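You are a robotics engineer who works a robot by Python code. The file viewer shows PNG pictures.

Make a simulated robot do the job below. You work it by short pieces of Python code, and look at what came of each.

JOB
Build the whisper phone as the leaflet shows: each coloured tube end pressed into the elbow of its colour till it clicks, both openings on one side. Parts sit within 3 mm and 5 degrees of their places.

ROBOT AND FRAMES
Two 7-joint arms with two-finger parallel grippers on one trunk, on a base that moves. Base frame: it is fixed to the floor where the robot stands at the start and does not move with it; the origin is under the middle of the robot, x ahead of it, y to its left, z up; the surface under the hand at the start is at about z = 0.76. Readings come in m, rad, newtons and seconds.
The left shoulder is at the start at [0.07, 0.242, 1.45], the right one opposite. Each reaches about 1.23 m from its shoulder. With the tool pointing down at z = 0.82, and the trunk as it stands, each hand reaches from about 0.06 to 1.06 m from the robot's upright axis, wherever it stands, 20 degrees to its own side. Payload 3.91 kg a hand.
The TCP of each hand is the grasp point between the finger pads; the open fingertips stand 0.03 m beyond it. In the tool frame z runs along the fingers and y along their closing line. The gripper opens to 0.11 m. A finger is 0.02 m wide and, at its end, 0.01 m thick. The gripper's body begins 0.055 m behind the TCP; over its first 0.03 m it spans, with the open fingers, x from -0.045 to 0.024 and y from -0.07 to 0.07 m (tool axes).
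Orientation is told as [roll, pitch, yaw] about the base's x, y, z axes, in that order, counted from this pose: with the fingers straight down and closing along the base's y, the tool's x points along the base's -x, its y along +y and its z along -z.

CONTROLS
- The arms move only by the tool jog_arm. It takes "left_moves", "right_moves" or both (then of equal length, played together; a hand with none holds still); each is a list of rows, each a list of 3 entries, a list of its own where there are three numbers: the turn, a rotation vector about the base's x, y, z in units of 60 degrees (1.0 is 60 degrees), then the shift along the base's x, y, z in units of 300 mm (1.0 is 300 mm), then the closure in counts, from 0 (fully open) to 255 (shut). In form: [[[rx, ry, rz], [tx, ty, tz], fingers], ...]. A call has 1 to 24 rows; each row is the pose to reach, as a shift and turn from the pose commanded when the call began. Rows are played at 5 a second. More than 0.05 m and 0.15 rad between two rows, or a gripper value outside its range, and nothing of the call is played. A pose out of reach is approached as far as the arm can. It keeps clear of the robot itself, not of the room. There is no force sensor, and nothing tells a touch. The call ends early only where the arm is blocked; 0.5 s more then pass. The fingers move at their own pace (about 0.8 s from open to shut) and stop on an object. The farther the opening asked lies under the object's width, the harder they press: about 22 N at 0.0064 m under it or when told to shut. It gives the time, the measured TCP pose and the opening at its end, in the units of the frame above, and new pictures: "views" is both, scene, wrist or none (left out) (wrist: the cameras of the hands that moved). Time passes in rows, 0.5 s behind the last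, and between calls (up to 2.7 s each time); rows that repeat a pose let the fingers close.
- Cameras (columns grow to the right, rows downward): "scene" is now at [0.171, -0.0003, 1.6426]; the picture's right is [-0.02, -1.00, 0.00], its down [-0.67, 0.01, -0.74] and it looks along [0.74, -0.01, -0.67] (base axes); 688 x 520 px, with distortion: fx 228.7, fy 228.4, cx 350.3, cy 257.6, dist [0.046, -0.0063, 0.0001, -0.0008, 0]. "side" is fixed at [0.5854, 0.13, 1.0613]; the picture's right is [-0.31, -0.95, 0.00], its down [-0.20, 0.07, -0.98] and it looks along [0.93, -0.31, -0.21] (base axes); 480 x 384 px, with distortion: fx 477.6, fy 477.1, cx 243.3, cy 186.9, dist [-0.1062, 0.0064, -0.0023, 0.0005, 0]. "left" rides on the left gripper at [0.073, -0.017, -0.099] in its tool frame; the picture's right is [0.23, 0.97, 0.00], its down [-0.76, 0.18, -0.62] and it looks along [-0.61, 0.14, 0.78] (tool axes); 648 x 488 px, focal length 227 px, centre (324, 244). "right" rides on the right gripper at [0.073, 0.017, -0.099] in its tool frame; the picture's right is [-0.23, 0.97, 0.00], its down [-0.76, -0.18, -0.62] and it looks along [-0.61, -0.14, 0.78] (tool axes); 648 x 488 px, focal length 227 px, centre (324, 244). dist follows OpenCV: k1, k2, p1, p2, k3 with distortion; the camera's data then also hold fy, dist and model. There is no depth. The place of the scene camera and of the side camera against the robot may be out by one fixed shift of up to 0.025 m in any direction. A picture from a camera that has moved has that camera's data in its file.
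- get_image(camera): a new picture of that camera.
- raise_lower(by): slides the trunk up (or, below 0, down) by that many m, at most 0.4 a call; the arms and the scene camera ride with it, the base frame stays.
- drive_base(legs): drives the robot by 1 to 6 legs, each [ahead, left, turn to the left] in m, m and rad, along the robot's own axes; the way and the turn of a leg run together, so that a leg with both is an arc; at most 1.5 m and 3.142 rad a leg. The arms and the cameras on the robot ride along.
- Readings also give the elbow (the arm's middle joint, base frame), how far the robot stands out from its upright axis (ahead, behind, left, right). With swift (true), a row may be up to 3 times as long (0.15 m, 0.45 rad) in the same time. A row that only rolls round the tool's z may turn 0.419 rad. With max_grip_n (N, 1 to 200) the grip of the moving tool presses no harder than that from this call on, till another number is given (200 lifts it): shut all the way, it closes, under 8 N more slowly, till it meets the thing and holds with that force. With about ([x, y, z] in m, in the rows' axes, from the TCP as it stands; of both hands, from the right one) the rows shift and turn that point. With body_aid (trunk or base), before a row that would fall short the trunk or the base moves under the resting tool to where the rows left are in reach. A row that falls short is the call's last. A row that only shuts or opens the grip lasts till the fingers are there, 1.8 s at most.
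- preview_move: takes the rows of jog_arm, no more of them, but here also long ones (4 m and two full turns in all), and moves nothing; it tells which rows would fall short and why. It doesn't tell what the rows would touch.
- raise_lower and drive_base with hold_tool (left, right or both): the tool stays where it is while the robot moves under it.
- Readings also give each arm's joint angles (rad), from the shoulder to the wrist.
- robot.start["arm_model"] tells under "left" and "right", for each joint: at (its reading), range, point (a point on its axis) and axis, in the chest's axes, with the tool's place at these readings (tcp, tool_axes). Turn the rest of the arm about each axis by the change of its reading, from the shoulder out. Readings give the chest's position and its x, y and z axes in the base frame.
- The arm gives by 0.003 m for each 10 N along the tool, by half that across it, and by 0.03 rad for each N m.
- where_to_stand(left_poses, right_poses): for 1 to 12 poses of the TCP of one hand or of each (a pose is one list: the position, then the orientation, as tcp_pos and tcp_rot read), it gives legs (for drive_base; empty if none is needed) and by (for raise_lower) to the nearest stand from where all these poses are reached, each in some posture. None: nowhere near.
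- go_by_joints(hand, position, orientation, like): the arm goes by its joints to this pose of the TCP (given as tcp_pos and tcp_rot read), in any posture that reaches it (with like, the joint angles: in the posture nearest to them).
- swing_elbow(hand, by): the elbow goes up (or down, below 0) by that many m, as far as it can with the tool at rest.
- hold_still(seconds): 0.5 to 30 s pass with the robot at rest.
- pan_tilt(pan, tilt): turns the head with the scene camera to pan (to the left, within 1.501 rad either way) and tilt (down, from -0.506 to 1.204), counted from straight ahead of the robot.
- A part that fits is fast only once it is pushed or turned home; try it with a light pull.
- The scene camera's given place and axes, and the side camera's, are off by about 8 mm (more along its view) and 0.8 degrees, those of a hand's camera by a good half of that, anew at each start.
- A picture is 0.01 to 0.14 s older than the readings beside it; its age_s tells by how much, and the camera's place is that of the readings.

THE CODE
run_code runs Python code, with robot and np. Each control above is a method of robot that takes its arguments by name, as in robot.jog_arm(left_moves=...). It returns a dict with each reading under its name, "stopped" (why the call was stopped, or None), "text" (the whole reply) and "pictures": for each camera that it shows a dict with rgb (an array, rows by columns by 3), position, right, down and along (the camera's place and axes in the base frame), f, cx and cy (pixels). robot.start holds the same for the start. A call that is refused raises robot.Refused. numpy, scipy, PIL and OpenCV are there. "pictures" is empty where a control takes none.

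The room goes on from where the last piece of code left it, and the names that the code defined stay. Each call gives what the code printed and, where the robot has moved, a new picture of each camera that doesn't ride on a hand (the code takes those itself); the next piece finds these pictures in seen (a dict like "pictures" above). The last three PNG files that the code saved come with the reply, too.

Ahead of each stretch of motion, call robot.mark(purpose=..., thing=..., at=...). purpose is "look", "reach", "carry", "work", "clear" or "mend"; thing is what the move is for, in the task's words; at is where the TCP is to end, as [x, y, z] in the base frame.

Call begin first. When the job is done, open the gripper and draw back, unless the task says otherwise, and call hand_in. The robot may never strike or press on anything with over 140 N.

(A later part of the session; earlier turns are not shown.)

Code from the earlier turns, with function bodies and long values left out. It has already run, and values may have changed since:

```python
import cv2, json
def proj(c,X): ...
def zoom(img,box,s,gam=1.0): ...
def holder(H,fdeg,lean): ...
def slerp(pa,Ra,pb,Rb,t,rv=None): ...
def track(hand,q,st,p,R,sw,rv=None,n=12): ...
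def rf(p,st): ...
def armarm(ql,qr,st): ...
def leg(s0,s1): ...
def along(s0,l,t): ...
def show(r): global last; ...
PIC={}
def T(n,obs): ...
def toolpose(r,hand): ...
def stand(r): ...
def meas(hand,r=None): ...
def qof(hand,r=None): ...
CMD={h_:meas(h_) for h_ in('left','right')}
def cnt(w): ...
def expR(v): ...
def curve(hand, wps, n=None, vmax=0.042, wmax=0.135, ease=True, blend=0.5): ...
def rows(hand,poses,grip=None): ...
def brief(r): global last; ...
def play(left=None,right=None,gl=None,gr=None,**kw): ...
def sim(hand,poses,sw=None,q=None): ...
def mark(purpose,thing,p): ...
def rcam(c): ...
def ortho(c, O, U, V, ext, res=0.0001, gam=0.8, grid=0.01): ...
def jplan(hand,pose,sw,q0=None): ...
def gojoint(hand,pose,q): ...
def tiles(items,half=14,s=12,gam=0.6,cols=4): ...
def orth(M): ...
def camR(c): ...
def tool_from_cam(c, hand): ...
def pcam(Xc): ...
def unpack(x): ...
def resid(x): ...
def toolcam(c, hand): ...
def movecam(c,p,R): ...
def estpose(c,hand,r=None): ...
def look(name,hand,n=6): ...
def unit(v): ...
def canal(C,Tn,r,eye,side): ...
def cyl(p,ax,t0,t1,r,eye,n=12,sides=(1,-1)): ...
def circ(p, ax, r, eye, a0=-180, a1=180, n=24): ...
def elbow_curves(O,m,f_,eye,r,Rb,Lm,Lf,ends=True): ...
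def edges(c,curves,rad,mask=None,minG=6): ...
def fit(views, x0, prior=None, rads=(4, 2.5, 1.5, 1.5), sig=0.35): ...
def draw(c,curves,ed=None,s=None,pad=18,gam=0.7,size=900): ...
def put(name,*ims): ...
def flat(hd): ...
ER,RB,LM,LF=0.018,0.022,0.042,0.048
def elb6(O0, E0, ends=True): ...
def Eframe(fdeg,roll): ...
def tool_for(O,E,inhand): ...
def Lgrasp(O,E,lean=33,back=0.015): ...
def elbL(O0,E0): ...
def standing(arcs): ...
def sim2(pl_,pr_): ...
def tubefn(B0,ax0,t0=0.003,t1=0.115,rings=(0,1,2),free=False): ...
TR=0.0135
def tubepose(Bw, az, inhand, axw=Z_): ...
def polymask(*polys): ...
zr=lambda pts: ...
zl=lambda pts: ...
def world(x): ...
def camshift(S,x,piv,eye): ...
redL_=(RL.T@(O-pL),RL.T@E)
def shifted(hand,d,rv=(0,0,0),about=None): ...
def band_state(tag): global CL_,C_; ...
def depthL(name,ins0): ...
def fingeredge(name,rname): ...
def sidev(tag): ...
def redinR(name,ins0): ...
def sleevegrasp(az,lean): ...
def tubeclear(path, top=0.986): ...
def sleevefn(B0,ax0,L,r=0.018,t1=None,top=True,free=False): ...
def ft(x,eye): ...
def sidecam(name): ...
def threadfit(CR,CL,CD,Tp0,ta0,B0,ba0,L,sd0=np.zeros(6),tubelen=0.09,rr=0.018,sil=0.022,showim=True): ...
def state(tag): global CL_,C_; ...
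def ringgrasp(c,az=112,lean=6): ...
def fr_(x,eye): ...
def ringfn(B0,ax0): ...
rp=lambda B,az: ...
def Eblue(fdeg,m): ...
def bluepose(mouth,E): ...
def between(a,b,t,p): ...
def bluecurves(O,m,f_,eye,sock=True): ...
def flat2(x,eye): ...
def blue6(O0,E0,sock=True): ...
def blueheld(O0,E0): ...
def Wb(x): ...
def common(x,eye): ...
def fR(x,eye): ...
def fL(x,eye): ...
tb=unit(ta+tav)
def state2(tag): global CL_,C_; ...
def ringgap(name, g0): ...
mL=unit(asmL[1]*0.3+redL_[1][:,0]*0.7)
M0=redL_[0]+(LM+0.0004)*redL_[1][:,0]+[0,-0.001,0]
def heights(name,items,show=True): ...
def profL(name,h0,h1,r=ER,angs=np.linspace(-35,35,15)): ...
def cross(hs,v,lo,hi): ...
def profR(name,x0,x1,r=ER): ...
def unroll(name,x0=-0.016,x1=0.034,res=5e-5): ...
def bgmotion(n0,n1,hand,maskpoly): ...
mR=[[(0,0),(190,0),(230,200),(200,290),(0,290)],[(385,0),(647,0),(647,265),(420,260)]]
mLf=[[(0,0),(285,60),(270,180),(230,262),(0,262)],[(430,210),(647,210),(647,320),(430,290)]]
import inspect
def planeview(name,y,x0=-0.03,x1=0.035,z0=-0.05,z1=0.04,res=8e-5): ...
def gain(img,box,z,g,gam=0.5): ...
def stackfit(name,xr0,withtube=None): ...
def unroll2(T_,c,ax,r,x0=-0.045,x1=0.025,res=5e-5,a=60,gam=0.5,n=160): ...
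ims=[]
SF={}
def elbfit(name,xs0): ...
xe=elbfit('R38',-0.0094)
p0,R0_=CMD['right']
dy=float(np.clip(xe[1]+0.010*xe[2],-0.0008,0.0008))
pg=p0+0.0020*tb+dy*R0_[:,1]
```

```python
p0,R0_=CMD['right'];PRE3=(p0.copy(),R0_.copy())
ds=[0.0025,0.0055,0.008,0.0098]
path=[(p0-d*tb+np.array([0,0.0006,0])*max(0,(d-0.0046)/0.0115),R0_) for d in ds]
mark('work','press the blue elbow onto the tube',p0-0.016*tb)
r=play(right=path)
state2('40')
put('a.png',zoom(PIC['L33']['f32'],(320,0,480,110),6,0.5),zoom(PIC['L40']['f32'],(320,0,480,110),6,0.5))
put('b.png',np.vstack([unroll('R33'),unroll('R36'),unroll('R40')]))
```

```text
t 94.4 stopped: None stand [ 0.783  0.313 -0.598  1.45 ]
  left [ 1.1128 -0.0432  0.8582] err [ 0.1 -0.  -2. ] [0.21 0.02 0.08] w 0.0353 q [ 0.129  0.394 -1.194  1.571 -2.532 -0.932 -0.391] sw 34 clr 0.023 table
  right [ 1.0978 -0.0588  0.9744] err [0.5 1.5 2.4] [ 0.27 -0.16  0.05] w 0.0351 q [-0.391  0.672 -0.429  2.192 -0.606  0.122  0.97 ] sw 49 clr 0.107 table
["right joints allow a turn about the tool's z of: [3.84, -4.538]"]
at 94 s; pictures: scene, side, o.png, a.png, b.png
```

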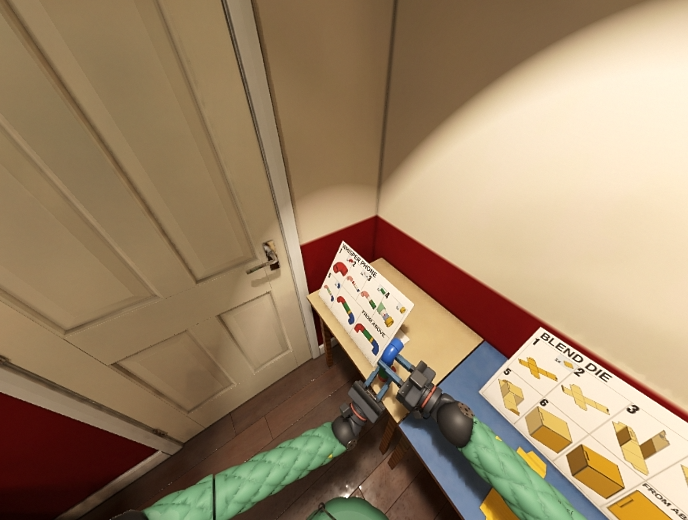

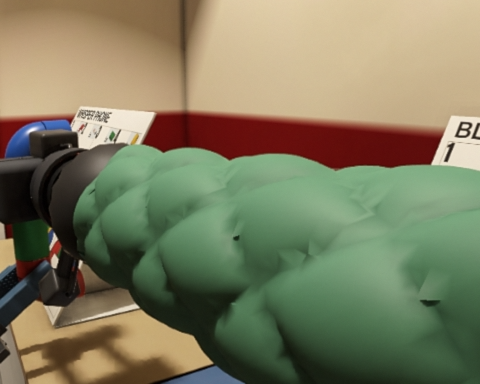

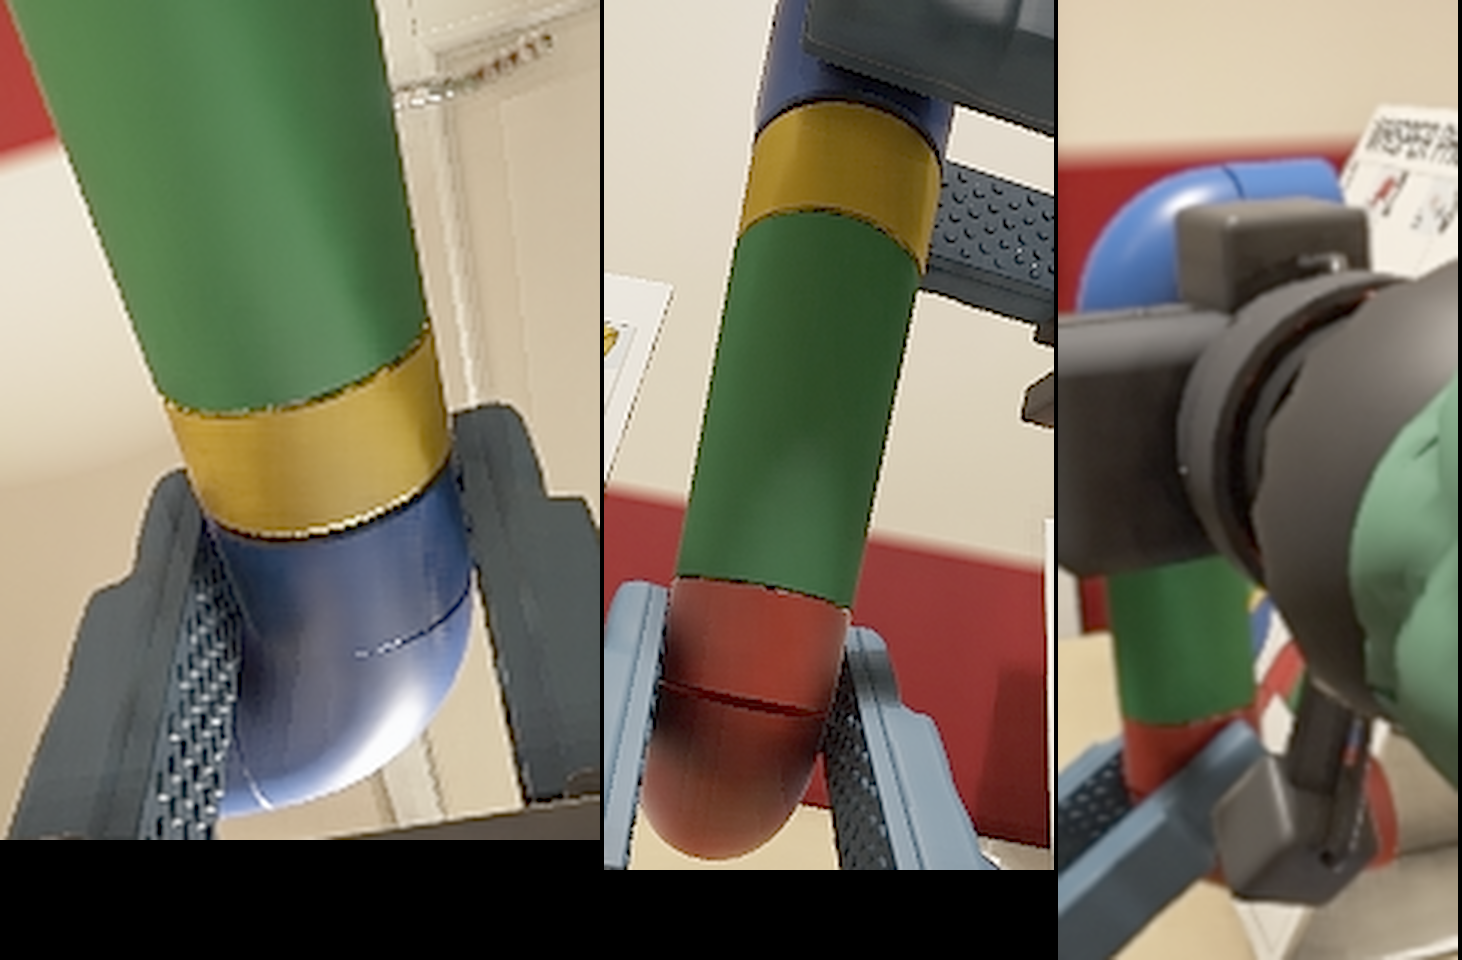

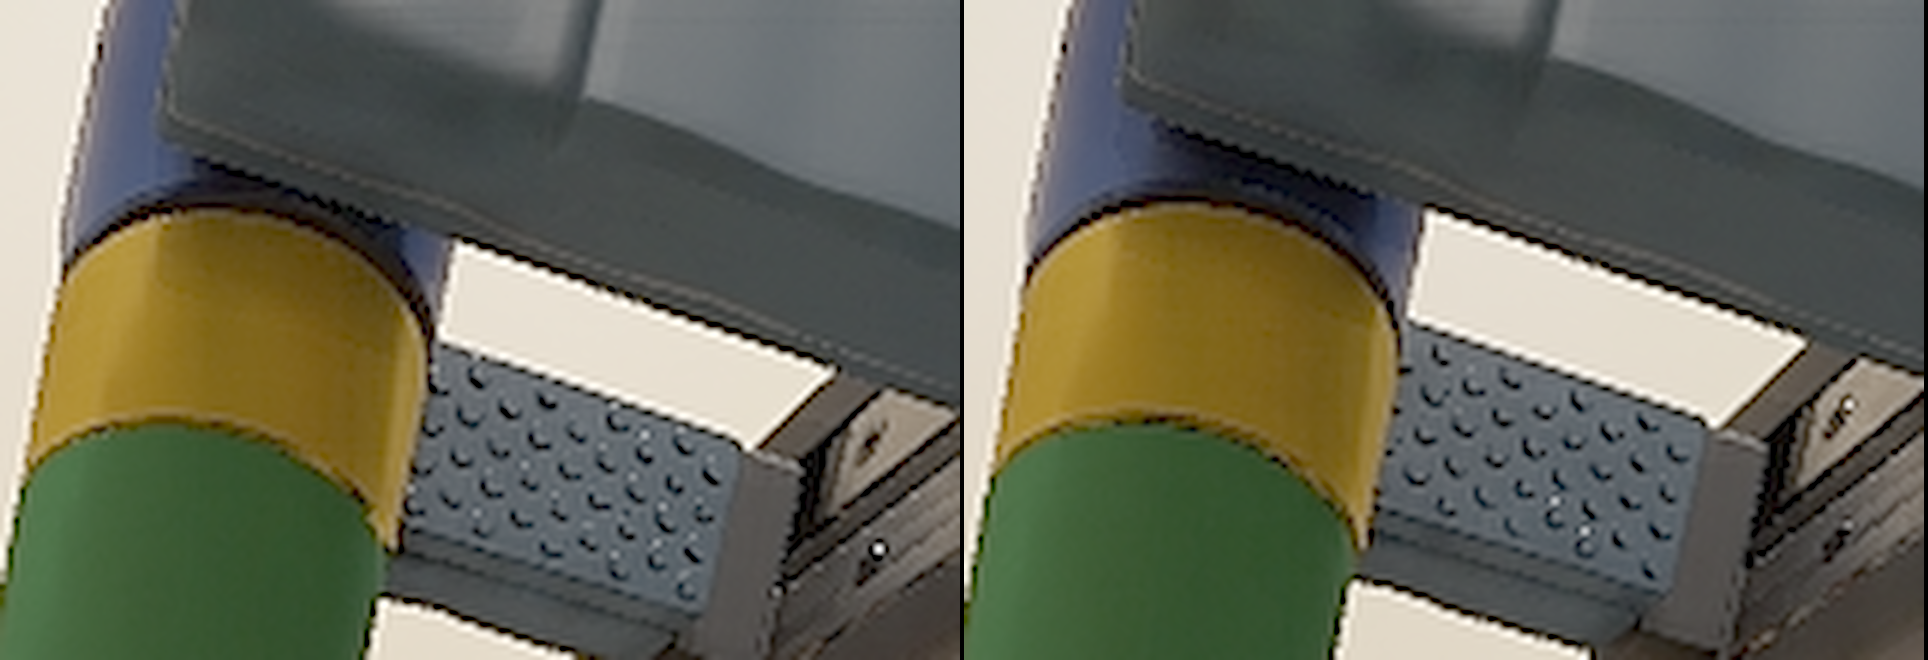

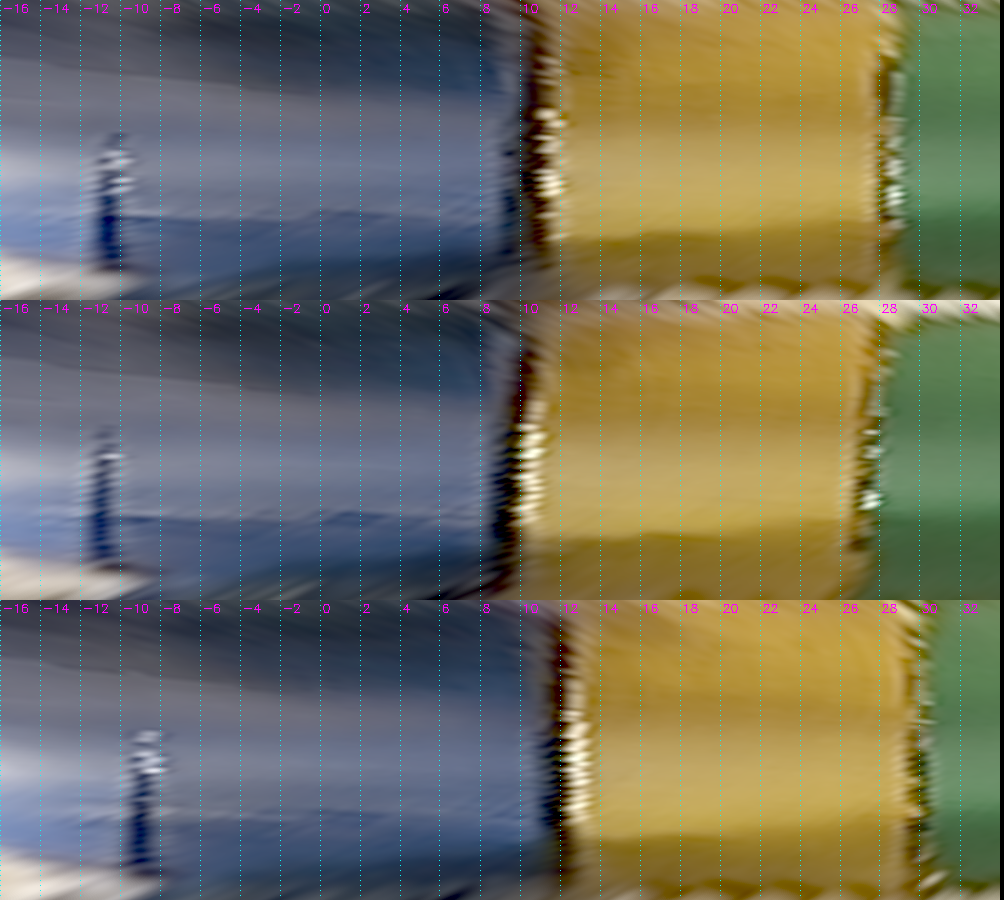

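```python
p0,R0_=PRE3
ds=[0.0122,0.0145,0.0161]
path=[(p0-d*tb+np.array([0,0.0006,0])*max(0,(d-0.0046)/0.0115),R0_) for d in ds]
r=play(right=path)
state2('41')
put('a.png',zoom(PIC['L40']['f32'],(320,0,480,110),6,0.5),zoom(PIC['L41']['f32'],(320,0,480,110),6,0.5))
put('b.png',np.vstack([unroll('R36'),unroll('R40'),unroll('R41')]))
```

```text
t 95.2 stopped: None stand [ 0.783  0.313 -0.597  1.45 ]
  left [ 1.1124 -0.0437  0.8557] err [-0.3 -0.6 -4.5] [ 0.58 -0.09 -0.03] w 0.0353 q [ 0.127  0.394 -1.194  1.569 -2.532 -0.93  -0.391] sw 34 clr 0.022 table
  right [ 1.0982 -0.0596  0.9733] err [0.8 0.4 7.6] [ 0.39 -0.79  0.11] w 0.0353 q [-0.4    0.66  -0.417  2.182 -0.604  0.147  0.963] sw 48 clr 0.102 table
["right joints allow a turn about the tool's z of: [3.84, -4.538]"]
at 95 s; pictures: scene, side, o.png, a.png, b.png
```

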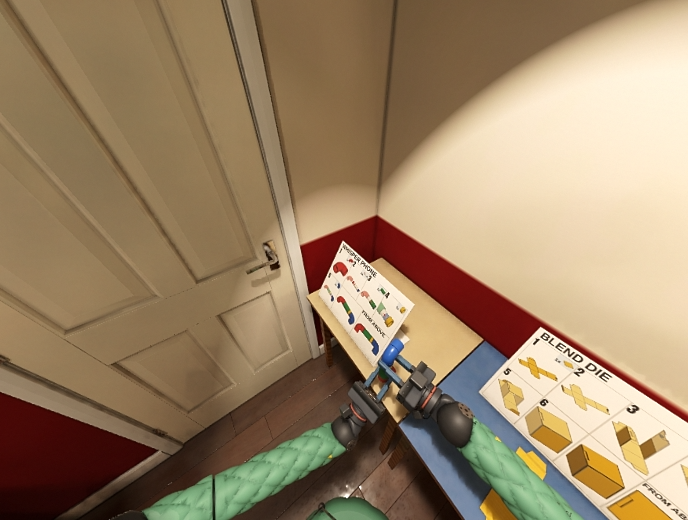

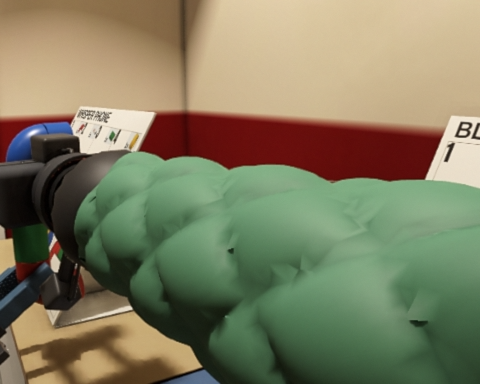

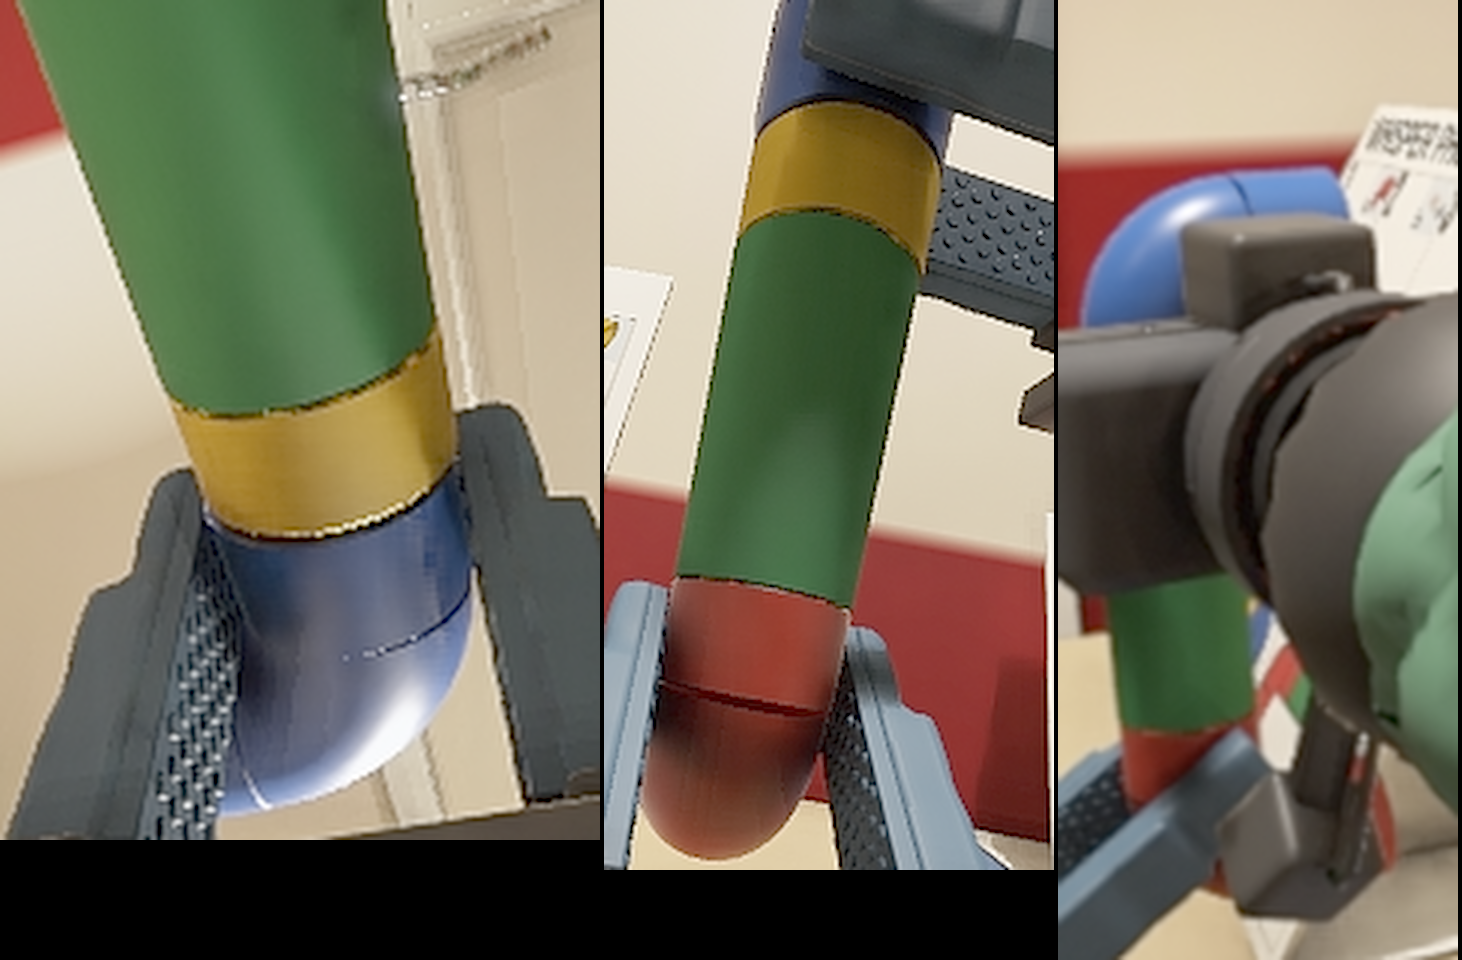

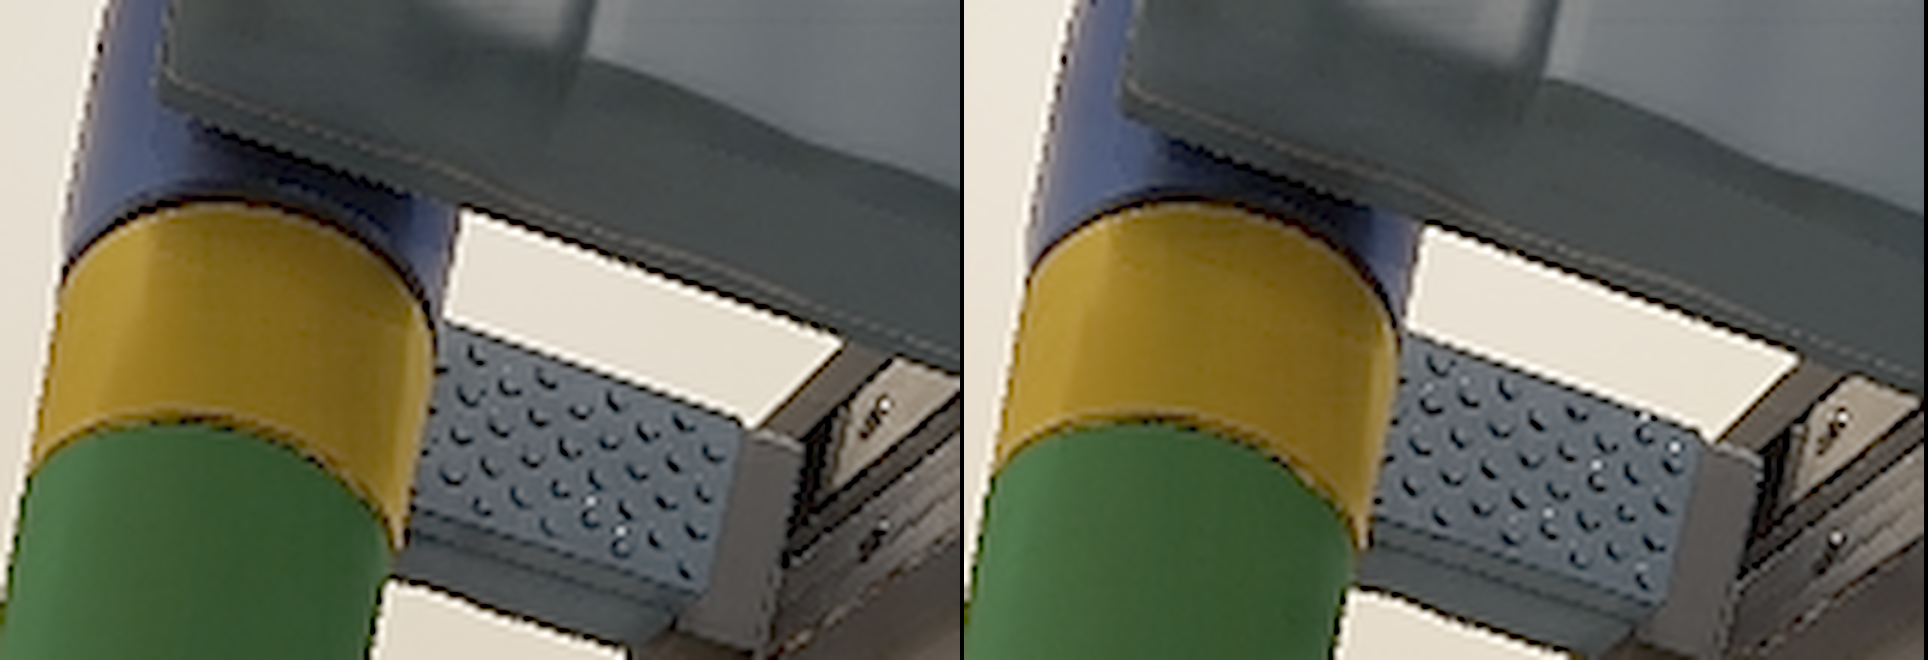

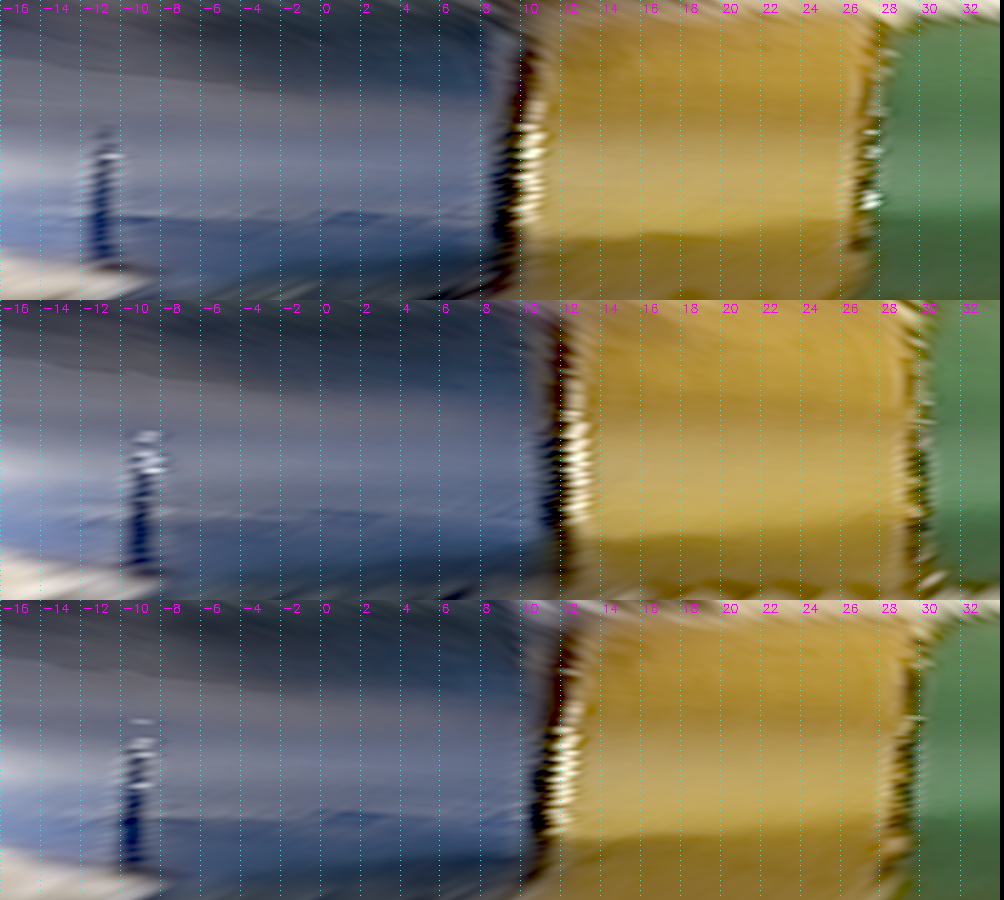

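```python
p1,R1_=CMD['right'];PRESS3=(p1.copy(),R1_.copy())
ds=[0.004,0.009,0.0125,0.0145,0.0158]
path=[(p1+d*tb-np.array([0,0.0006,0])*min(1,d/0.012),R1_) for d in ds]
mark('work','light pull on the blue elbow',path[-1][0])
r=play(right=path)
state2('42')
put('a.png',zoom(PIC['L41']['f32'],(320,0,480,110),6,0.5),zoom(PIC['L42']['f32'],(320,0,480,110),6,0.5))
put('b.png',np.vstack([unroll('R41'),unroll('R42')]))
```

```text
t 96.5 stopped: None stand [ 0.783  0.313 -0.598  1.45 ]
  left [ 1.1127 -0.0439  0.8608] err [-0.  -0.7  0.6] [ 0.05 -0.04  0.09] w 0.0353 q [ 0.129  0.394 -1.194  1.576 -2.532 -0.93  -0.393] sw 34 clr 0.025 table
  right [ 1.0982 -0.0616  0.982 ] err [ 1.  -1.   0.5] [-0.02  0.07  0.04] w 0.035 q [-0.384  0.689 -0.433  2.204 -0.599  0.106  0.974] sw 50 clr 0.113 table
["right joints allow a turn about the tool's z of: [3.84, -4.712]"]
at 97 s; pictures: scene, side, o.png, a.png, b.png
```

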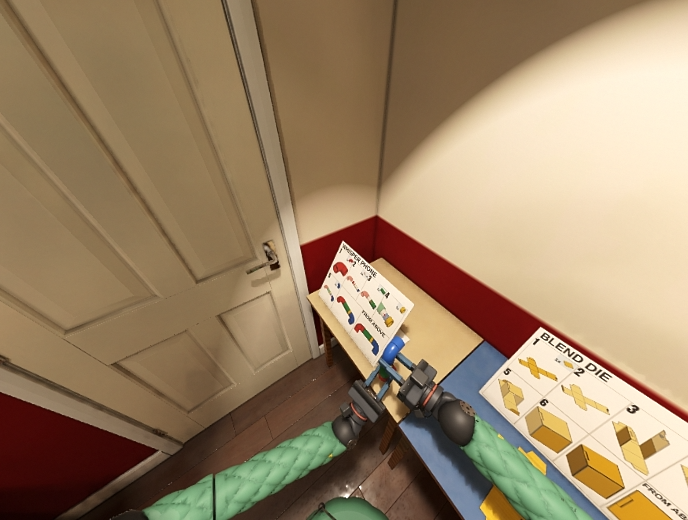

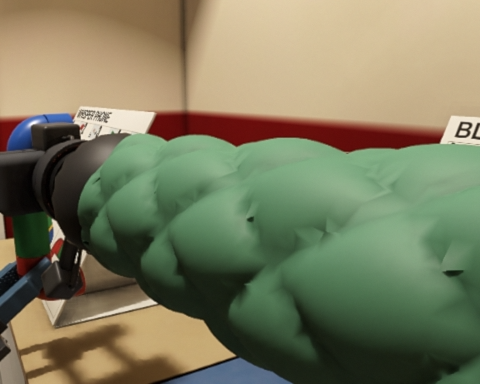

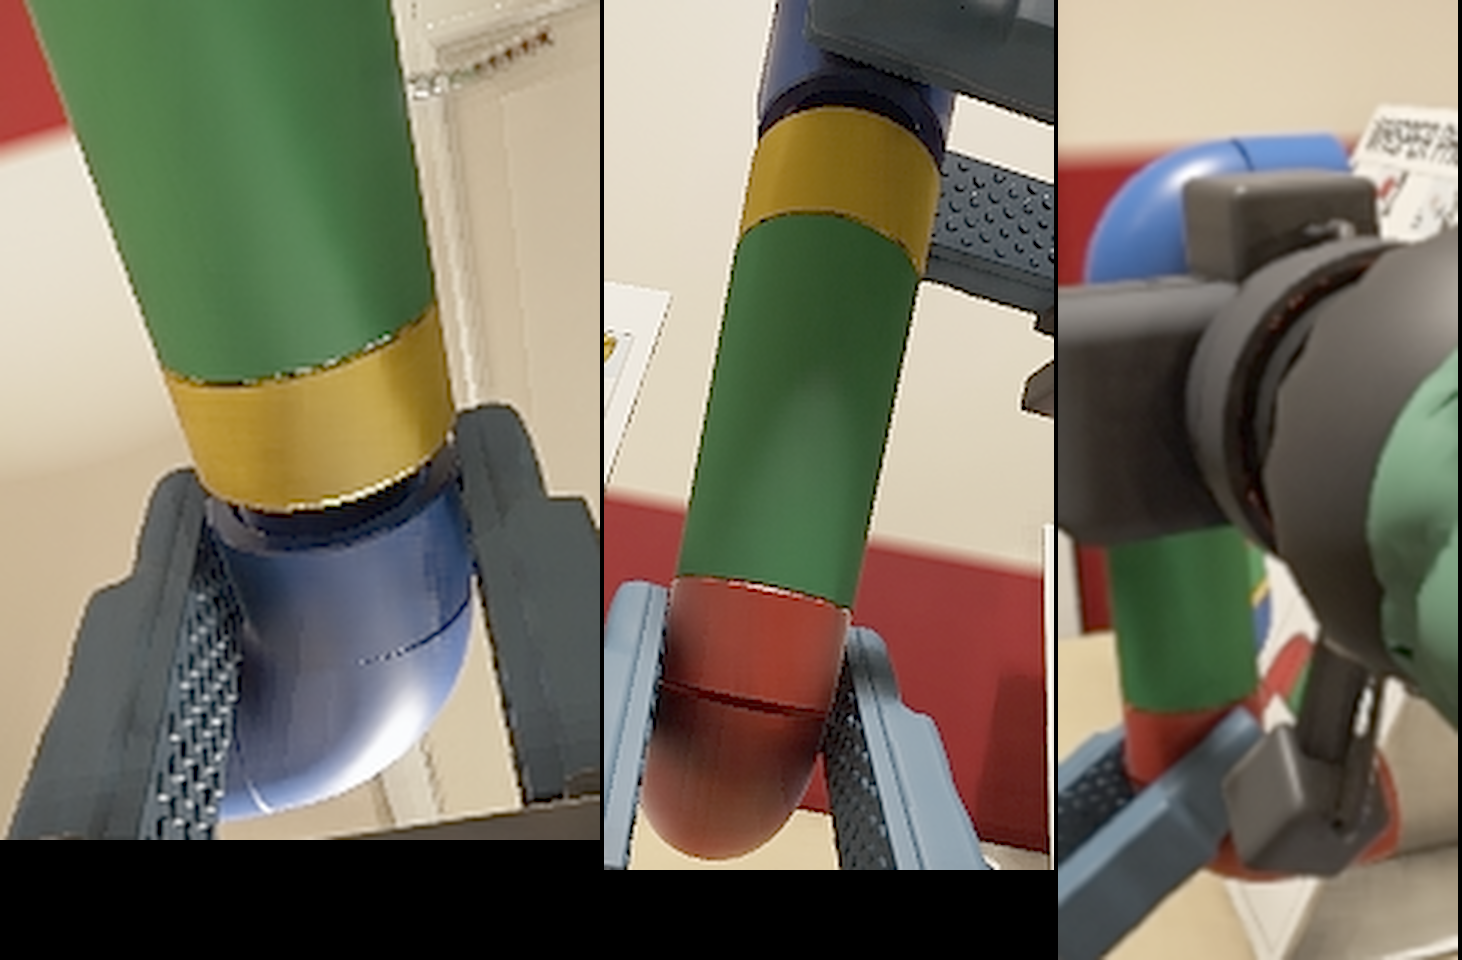

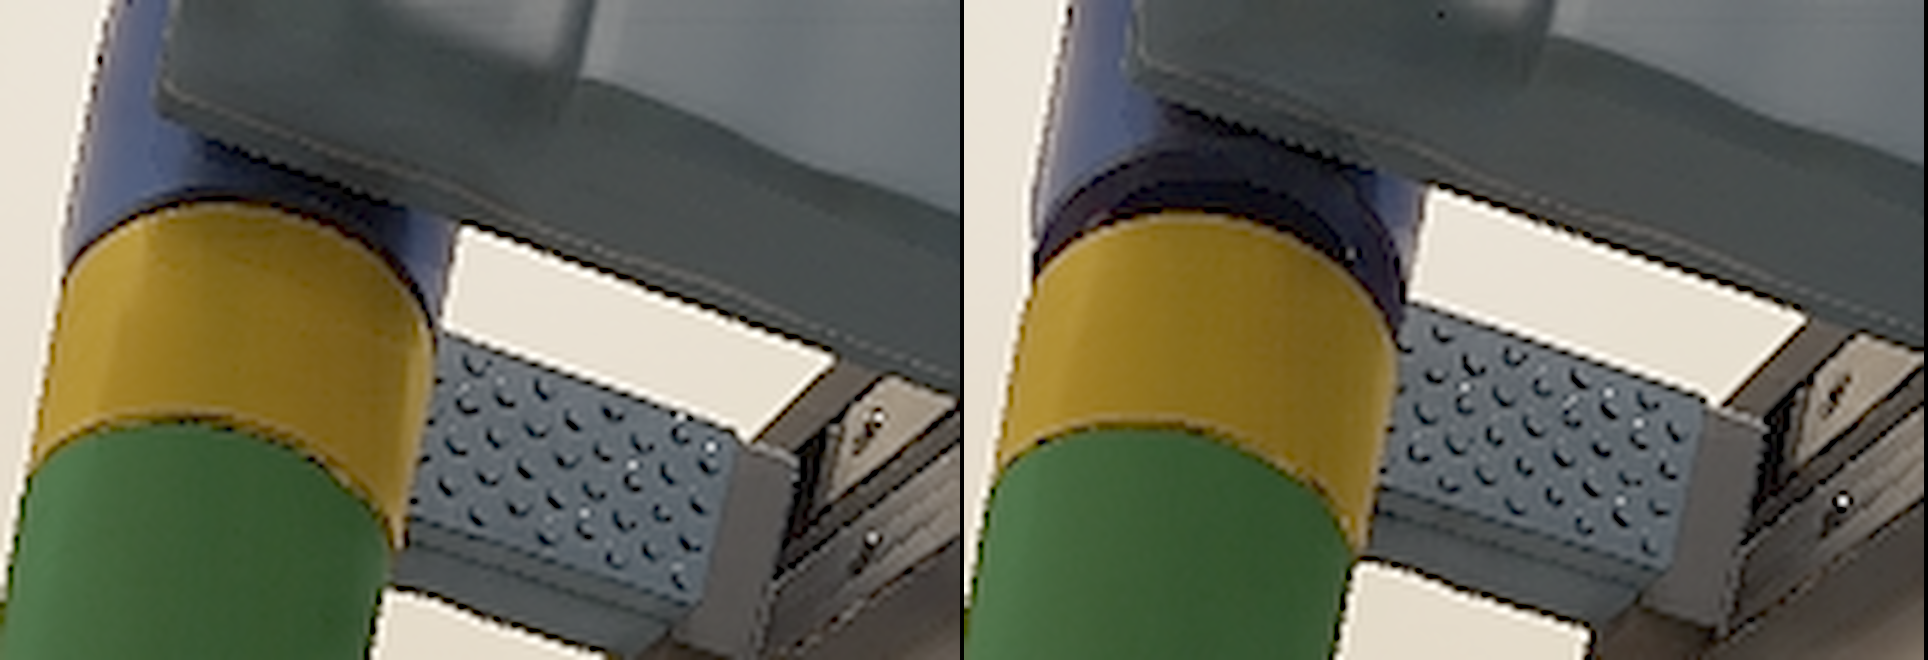

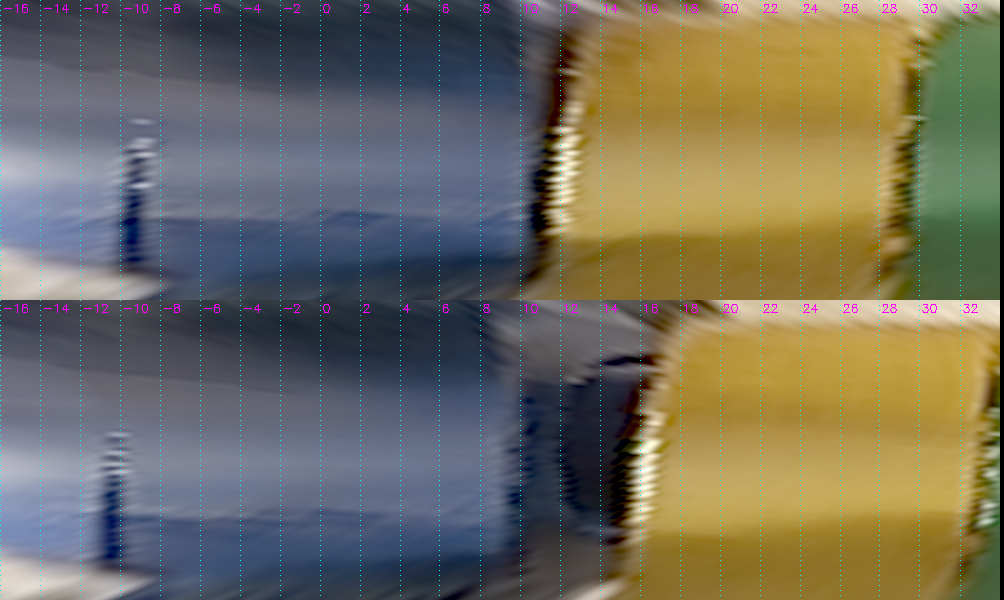

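```python
def tubeL(name,h0,h1,sides=(1,-1),top=False):
    T_=toolcam(PIC[name],'left')
    def fn(x,eye):
        ax=unit(mL+[0,x[1],0]);c=M0+[0,x[0],0]
        S=cyl(c,ax,h0,h1,TR+x[2],eye,24,sides)
        return S
    return fit([(T_,fn,None)],[0,0,0],prior=[.002,.02,.001],rads=(3,1.5,1.2))[0]
for k,h0,h1 in (('L14',0.003,0.027),('L15',0.003,0.027),('L16',0.003,0.027),('L17',0.003,0.027),('L18',0.003,0.027),('L20',0.003,0.027),('L21',0.003,0.027)):
    print(k,end=' ');tubeL(k,h0,h1)
def topL(name):
    T_=toolcam(PIC[name],'left')
    def fn(x,eye): return cyl(M0+[0,x[0],0],mL,0.083,0.096,TR+x[1],eye,16)
    return fit([(T_,fn,None)],[0,0],prior=[.003,.001],rads=(4,2,1.2))[0]
for k in ('L18','L19','L20','L23','L25','L28','L31'):
    print(k,end=' ');topL(k)
put('a.png',*[zoom(PIC[k]['f32'],(300,0,420,230),3,0.6) for k in ('L20','L21','L22','L23','L26')])
put('b.png',*[zoom(PIC[k]['f32'],(0,80,130,320),4,0.6) for k in ('D18','D28','D31')])
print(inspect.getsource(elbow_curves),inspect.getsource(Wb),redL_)
```

```text
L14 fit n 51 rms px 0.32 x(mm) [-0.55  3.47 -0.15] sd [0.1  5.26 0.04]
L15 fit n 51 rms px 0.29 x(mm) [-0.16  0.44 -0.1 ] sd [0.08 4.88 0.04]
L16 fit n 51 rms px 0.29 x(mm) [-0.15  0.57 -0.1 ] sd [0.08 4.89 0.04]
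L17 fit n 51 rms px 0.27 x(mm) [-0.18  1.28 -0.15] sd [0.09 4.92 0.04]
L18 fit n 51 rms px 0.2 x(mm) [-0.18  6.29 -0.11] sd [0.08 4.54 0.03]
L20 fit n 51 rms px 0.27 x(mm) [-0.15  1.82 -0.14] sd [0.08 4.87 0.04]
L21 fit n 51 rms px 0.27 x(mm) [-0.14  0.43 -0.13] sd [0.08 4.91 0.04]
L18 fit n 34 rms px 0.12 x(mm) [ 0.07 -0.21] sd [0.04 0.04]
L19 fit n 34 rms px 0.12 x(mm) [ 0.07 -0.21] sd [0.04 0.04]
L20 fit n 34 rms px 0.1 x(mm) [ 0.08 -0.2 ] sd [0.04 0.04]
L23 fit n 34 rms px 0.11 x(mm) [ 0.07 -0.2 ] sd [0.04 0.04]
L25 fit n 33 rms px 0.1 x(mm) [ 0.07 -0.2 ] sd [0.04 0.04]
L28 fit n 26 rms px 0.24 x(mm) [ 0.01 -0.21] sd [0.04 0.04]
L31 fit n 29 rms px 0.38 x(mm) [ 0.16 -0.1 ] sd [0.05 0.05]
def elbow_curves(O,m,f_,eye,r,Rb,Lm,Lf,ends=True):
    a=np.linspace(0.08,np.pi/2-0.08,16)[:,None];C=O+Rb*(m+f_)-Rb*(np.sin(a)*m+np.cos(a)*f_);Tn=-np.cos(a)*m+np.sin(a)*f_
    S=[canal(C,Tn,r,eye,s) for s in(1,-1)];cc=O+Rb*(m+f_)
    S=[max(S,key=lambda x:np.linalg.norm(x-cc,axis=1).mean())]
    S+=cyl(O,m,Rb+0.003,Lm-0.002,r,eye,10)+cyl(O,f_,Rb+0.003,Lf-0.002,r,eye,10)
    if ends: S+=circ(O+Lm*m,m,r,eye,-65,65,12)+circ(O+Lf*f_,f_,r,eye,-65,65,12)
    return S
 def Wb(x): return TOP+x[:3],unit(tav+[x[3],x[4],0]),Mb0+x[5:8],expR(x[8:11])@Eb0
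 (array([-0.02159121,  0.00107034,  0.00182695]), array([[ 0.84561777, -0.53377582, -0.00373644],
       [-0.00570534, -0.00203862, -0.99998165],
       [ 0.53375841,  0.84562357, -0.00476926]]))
at 97 s; pictures: a.png, b.png
```

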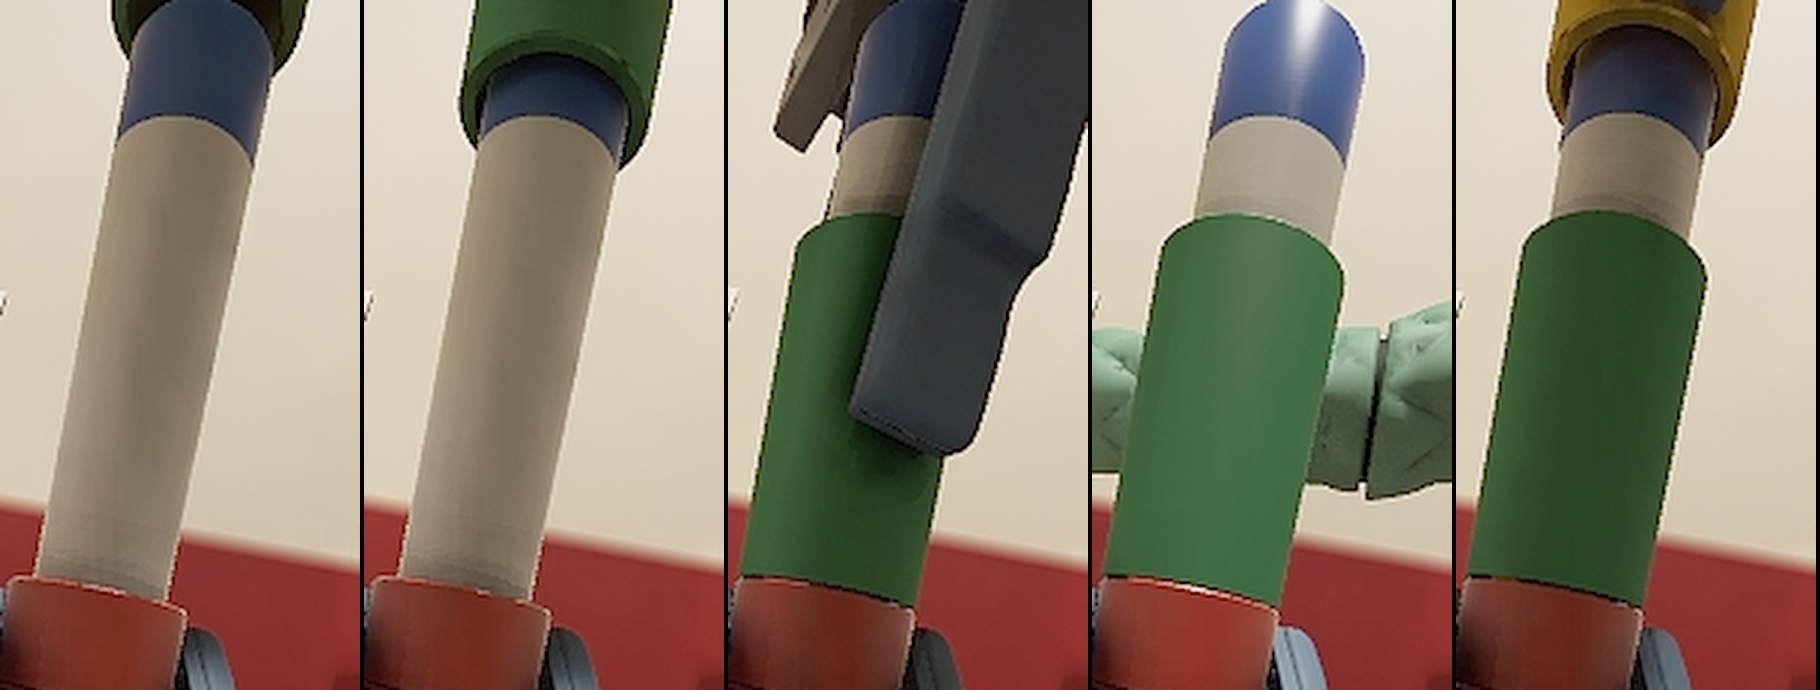

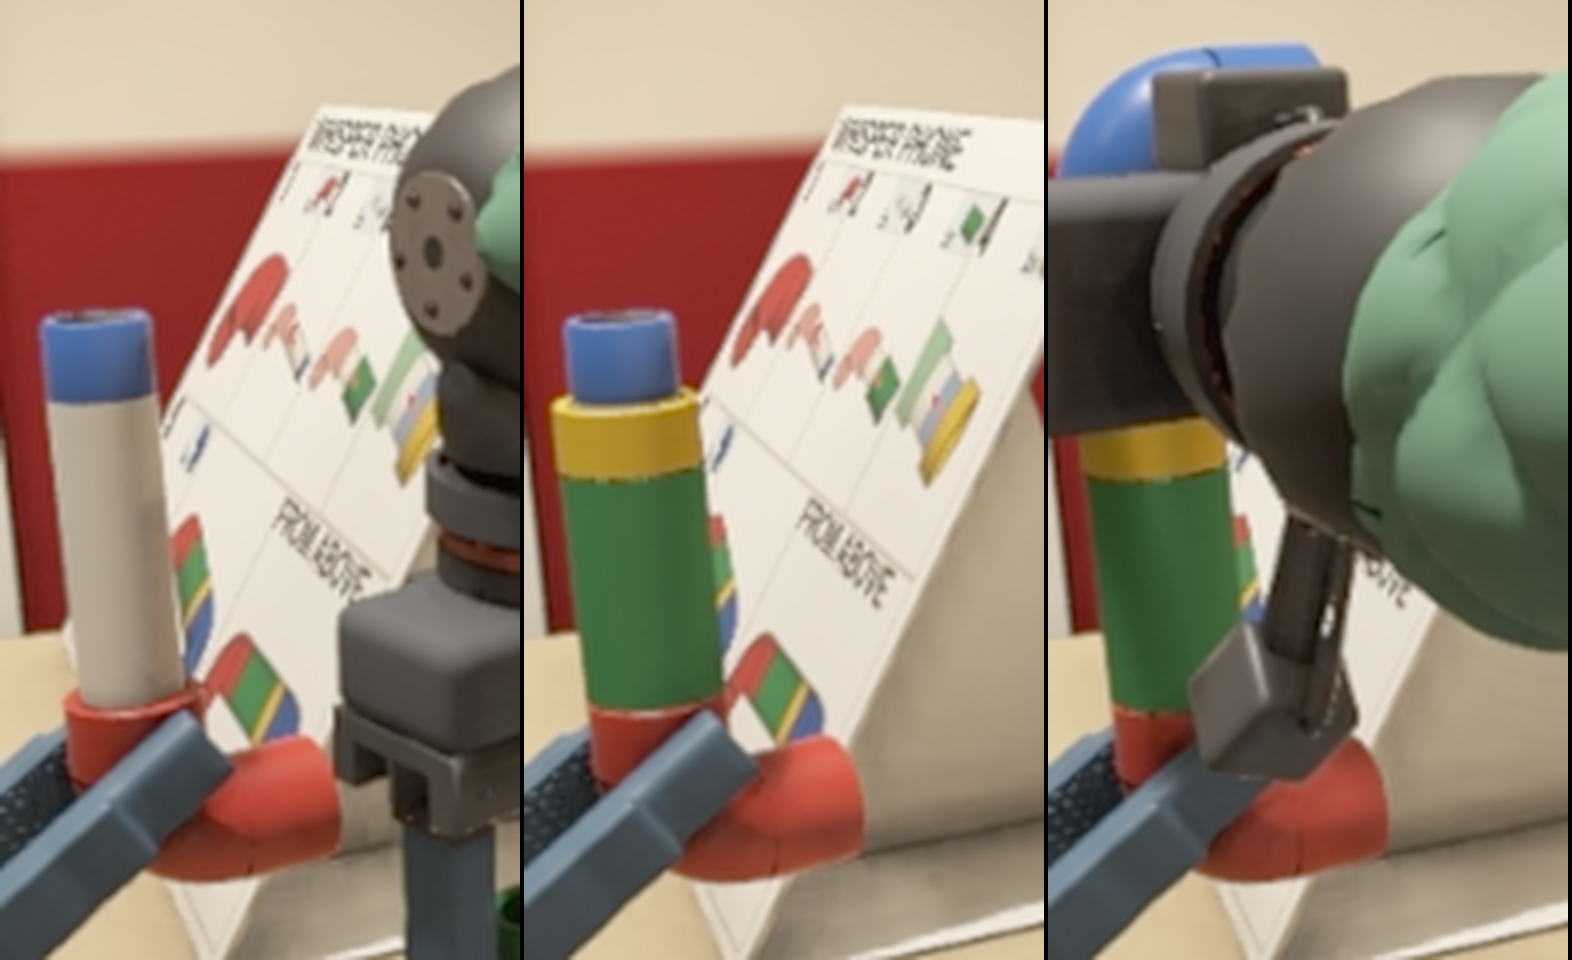

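```python
print(mLf)
for k in ('L13','L14','L15','L16','L17','L18'): bgmotion('L11',k,'left',mLf)
for k in ('L32','L33','L34','L36','L37','L38','L39','L40','L41','L42'): bgmotion('L31',k,'left',mLf)
for k in ('R33','R34','R36','R37','R38','R39','R40','R41','R42'): bgmotion('R32',k,'right',mR)
for nm,xr in (('R35',0.0315),('R39',0.0335),('R40',0.0295),('R41',0.029),('R42',0.033)):
    print(nm,end=' ');x,T_=stackfit(nm,xr);SF[nm]=x
for nm,xs in (('R33',-0.0106),('R36',-0.011),('R39',-0.009),('R40',-0.009),('R41',-0.0094),('R42',-0.0104)):
    print(nm,end=' ');elbfit(nm,xs)
```

```text
[[(0, 0), (285, 60), (270, 180), (230, 262), (0, 262)], [(430, 210), (647, 210), (647, 320), (430, 290)]]
L11 L13 294 dp [ 0.09  0.22 -0.45] drot [-0.01  0.03 -0.01] med 0.05
L11 L14 295 dp [ 0.58  1.33 -1.02] drot [-0.11  0.14  0.09] med 0.07
L11 L15 295 dp [ 0.4   1.77 -3.39] drot [0.12 0.32 0.07] med 0.07
L11 L16 296 dp [ 0.09  1.94 -4.86] drot [0.33 0.27 0.06] med 0.07
L11 L17 294 dp [0.62 0.24 1.61] drot [-0.32  0.34  0.06] med 0.06
L11 L18 292 dp [ 0.03  0.26 -0.46] drot [-0.01  0.03 -0.01] med 0.06
L31 L32 300 dp [ 0.05  0.   -0.07] drot [ 0.02 -0.01 -0.01] med 0.03
L31 L33 300 dp [-0.14  1.01 -3.7 ] drot [0.54 0.07 0.07] med 0.04
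L31 L34 299 dp [-0.14 -0.45  0.56] drot [-0.05 -0.05 -0.03] med 0.04
L31 L36 300 dp [-0.13  1.33 -4.99] drot [ 0.71  0.16 -0.01] med 0.04
L31 L37 300 dp [-0.01 -0.33  0.57] drot [-0.06 -0.02 -0.02] med 0.04
L31 L38 300 dp [ 0.09 -0.01 -0.2 ] drot [ 0.02 -0.01 -0.01] med 0.04
L31 L39 300 dp [ 0.   -0.87  0.42] drot [ 0.   -0.01 -0.01] med 0.04
L31 L40 299 dp [ 0.03  0.58 -2.49] drot [0.14 0.04 0.01] med 0.05
L31 L41 300 dp [-0.37  1.35 -4.59] drot [ 0.43 -0.01 -0.01] med 0.04
L31 L42 300 dp [-0.03 -0.17  0.36] drot [-0.03 -0.02  0.01] med 0.04
R32 R33 242 dp [ -0.14  -0.04 -15.56] drot [ 0.59 -0.51  0.26] med 0.53
R32 R34 242 dp [-0.62 -0.76 -7.95] drot [ 0.32 -0.19  0.12] med 0.36
R32 R36 242 dp [  0.18  -0.55 -17.12] drot [ 0.47 -0.84  0.28] med 0.49
R32 R37 242 dp [  0.94  -0.88 -10.09] drot [ 0.23 -0.16  0.09] med 0.39
R32 R38 242 dp [-0.12 -0.16 -8.72] drot [ 0.03 -0.47  0.1 ] med 0.38
R32 R39 242 dp [ 0.25 -0.01 -6.01] drot [ 0.15 -0.18  0.19] med 0.46
R32 R40 242 dp [ -0.4    1.55 -12.21] drot [ 0.28 -0.35  0.12] med 0.45
R32 R41 242 dp [ -0.37   0.66 -15.02] drot [ 0.31 -1.    0.29] med 0.63
R32 R42 242 dp [ 0.38 -1.07 -6.53] drot [-0.1  -0.27  0.23] med 0.3
R35 fit n 60 rms px 0.22 x(mm) [31.78  0.69 -0.87 -3.84 -9.82] sd [0.09 0.07 0.25 2.05 6.83]
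R39 fit n 61 rms px 0.21 x(mm) [34.13 -0.05 -1.73 -0.69 -7.36] sd [0.09 0.07 0.25 2.04 6.52]
R40 fit n 61 rms px 0.25 x(mm) [ 30.3   -0.    -1.85   1.22 -11.33] sd [0.1  0.07 0.24 2.01 6.83]
R41 fit n 61 rms px 0.27 x(mm) [ 30.06   0.84  -1.78   6.89 -19.23] sd [0.1  0.07 0.25 2.01 7.07]
R42 fit n 61 rms px 0.17 x(mm) [ 33.68   1.43  -1.44   6.31 -12.33] sd [0.09 0.06 0.23 1.92 6.49]
R33 fit n 29 rms px 0.4 x(mm) [-10.75  -0.17   0.16] sd [ 0.16  0.15 13.5 ]
R36 fit n 28 rms px 0.33 x(mm) [-11.16  -0.24   0.28] sd [ 0.17  0.14 12.4 ]
R39 fit n 27 rms px 0.33 x(mm) [ -9.3   -0.11 -13.28] sd [ 0.18  0.14 12.96]
R40 fit n 27 rms px 0.32 x(mm) [ -9.37  -0.14 -13.36] sd [ 0.18  0.14 12.64]
R41 fit n 26 rms px 0.32 x(mm) [-9.66 -0.21 -3.77] sd [ 0.17  0.14 12.37]
R42 fit n 29 rms px 0.45 x(mm) [-10.48  -0.38  27.72] sd [ 0.18  0.16 16.11]
at 97 s; pictures: none, as the robot has not moved
```

```python
def bluemodel(x,eye,xs=-0.0094):
    # right-tool frame: x = seam shift, y, z, roll about the socket axis, tilts
    Q=expR([x[3],x[4],x[5]]);m=Q@np.array([1.,0,0]);f=Q@np.array([0,-1.,0])
    Sm=np.array([xs+x[0],x[1],0.0169+x[2]]);O=Sm-0.022*m
    return O,m,f
T_=toolcam(PIC['R38'],'right');ims=[]
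for roll in (-8,0,8):
    O,m,f=bluemodel([0,0,0,np.radians(roll),0,0],T_['position'])
    S=elbow_curves(O,m,f,T_['position'],ER,0.022,LM,LF)+circ(O+0.022*f,f,ER,T_['position'],-80,80,16)+circ(O+0.022*m,m,ER,T_['position'],-80,80,16)
    ims.append(draw(T_,S,None,s=5,pad=8,gam=0.55))
put('a.png',*ims)
put('b.png',*[zoom(PIC[k]['f32'],(200,60,450,330),2,0.6) for k in ('R13','R20','R25','R26')])
put('c.png',*[zoom(PIC[k]['f32'],(220,100,430,330),3,0.6) for k in ('R28','R29','R30')])
```

```text
at 97 s; pictures: a.png, c.png
```

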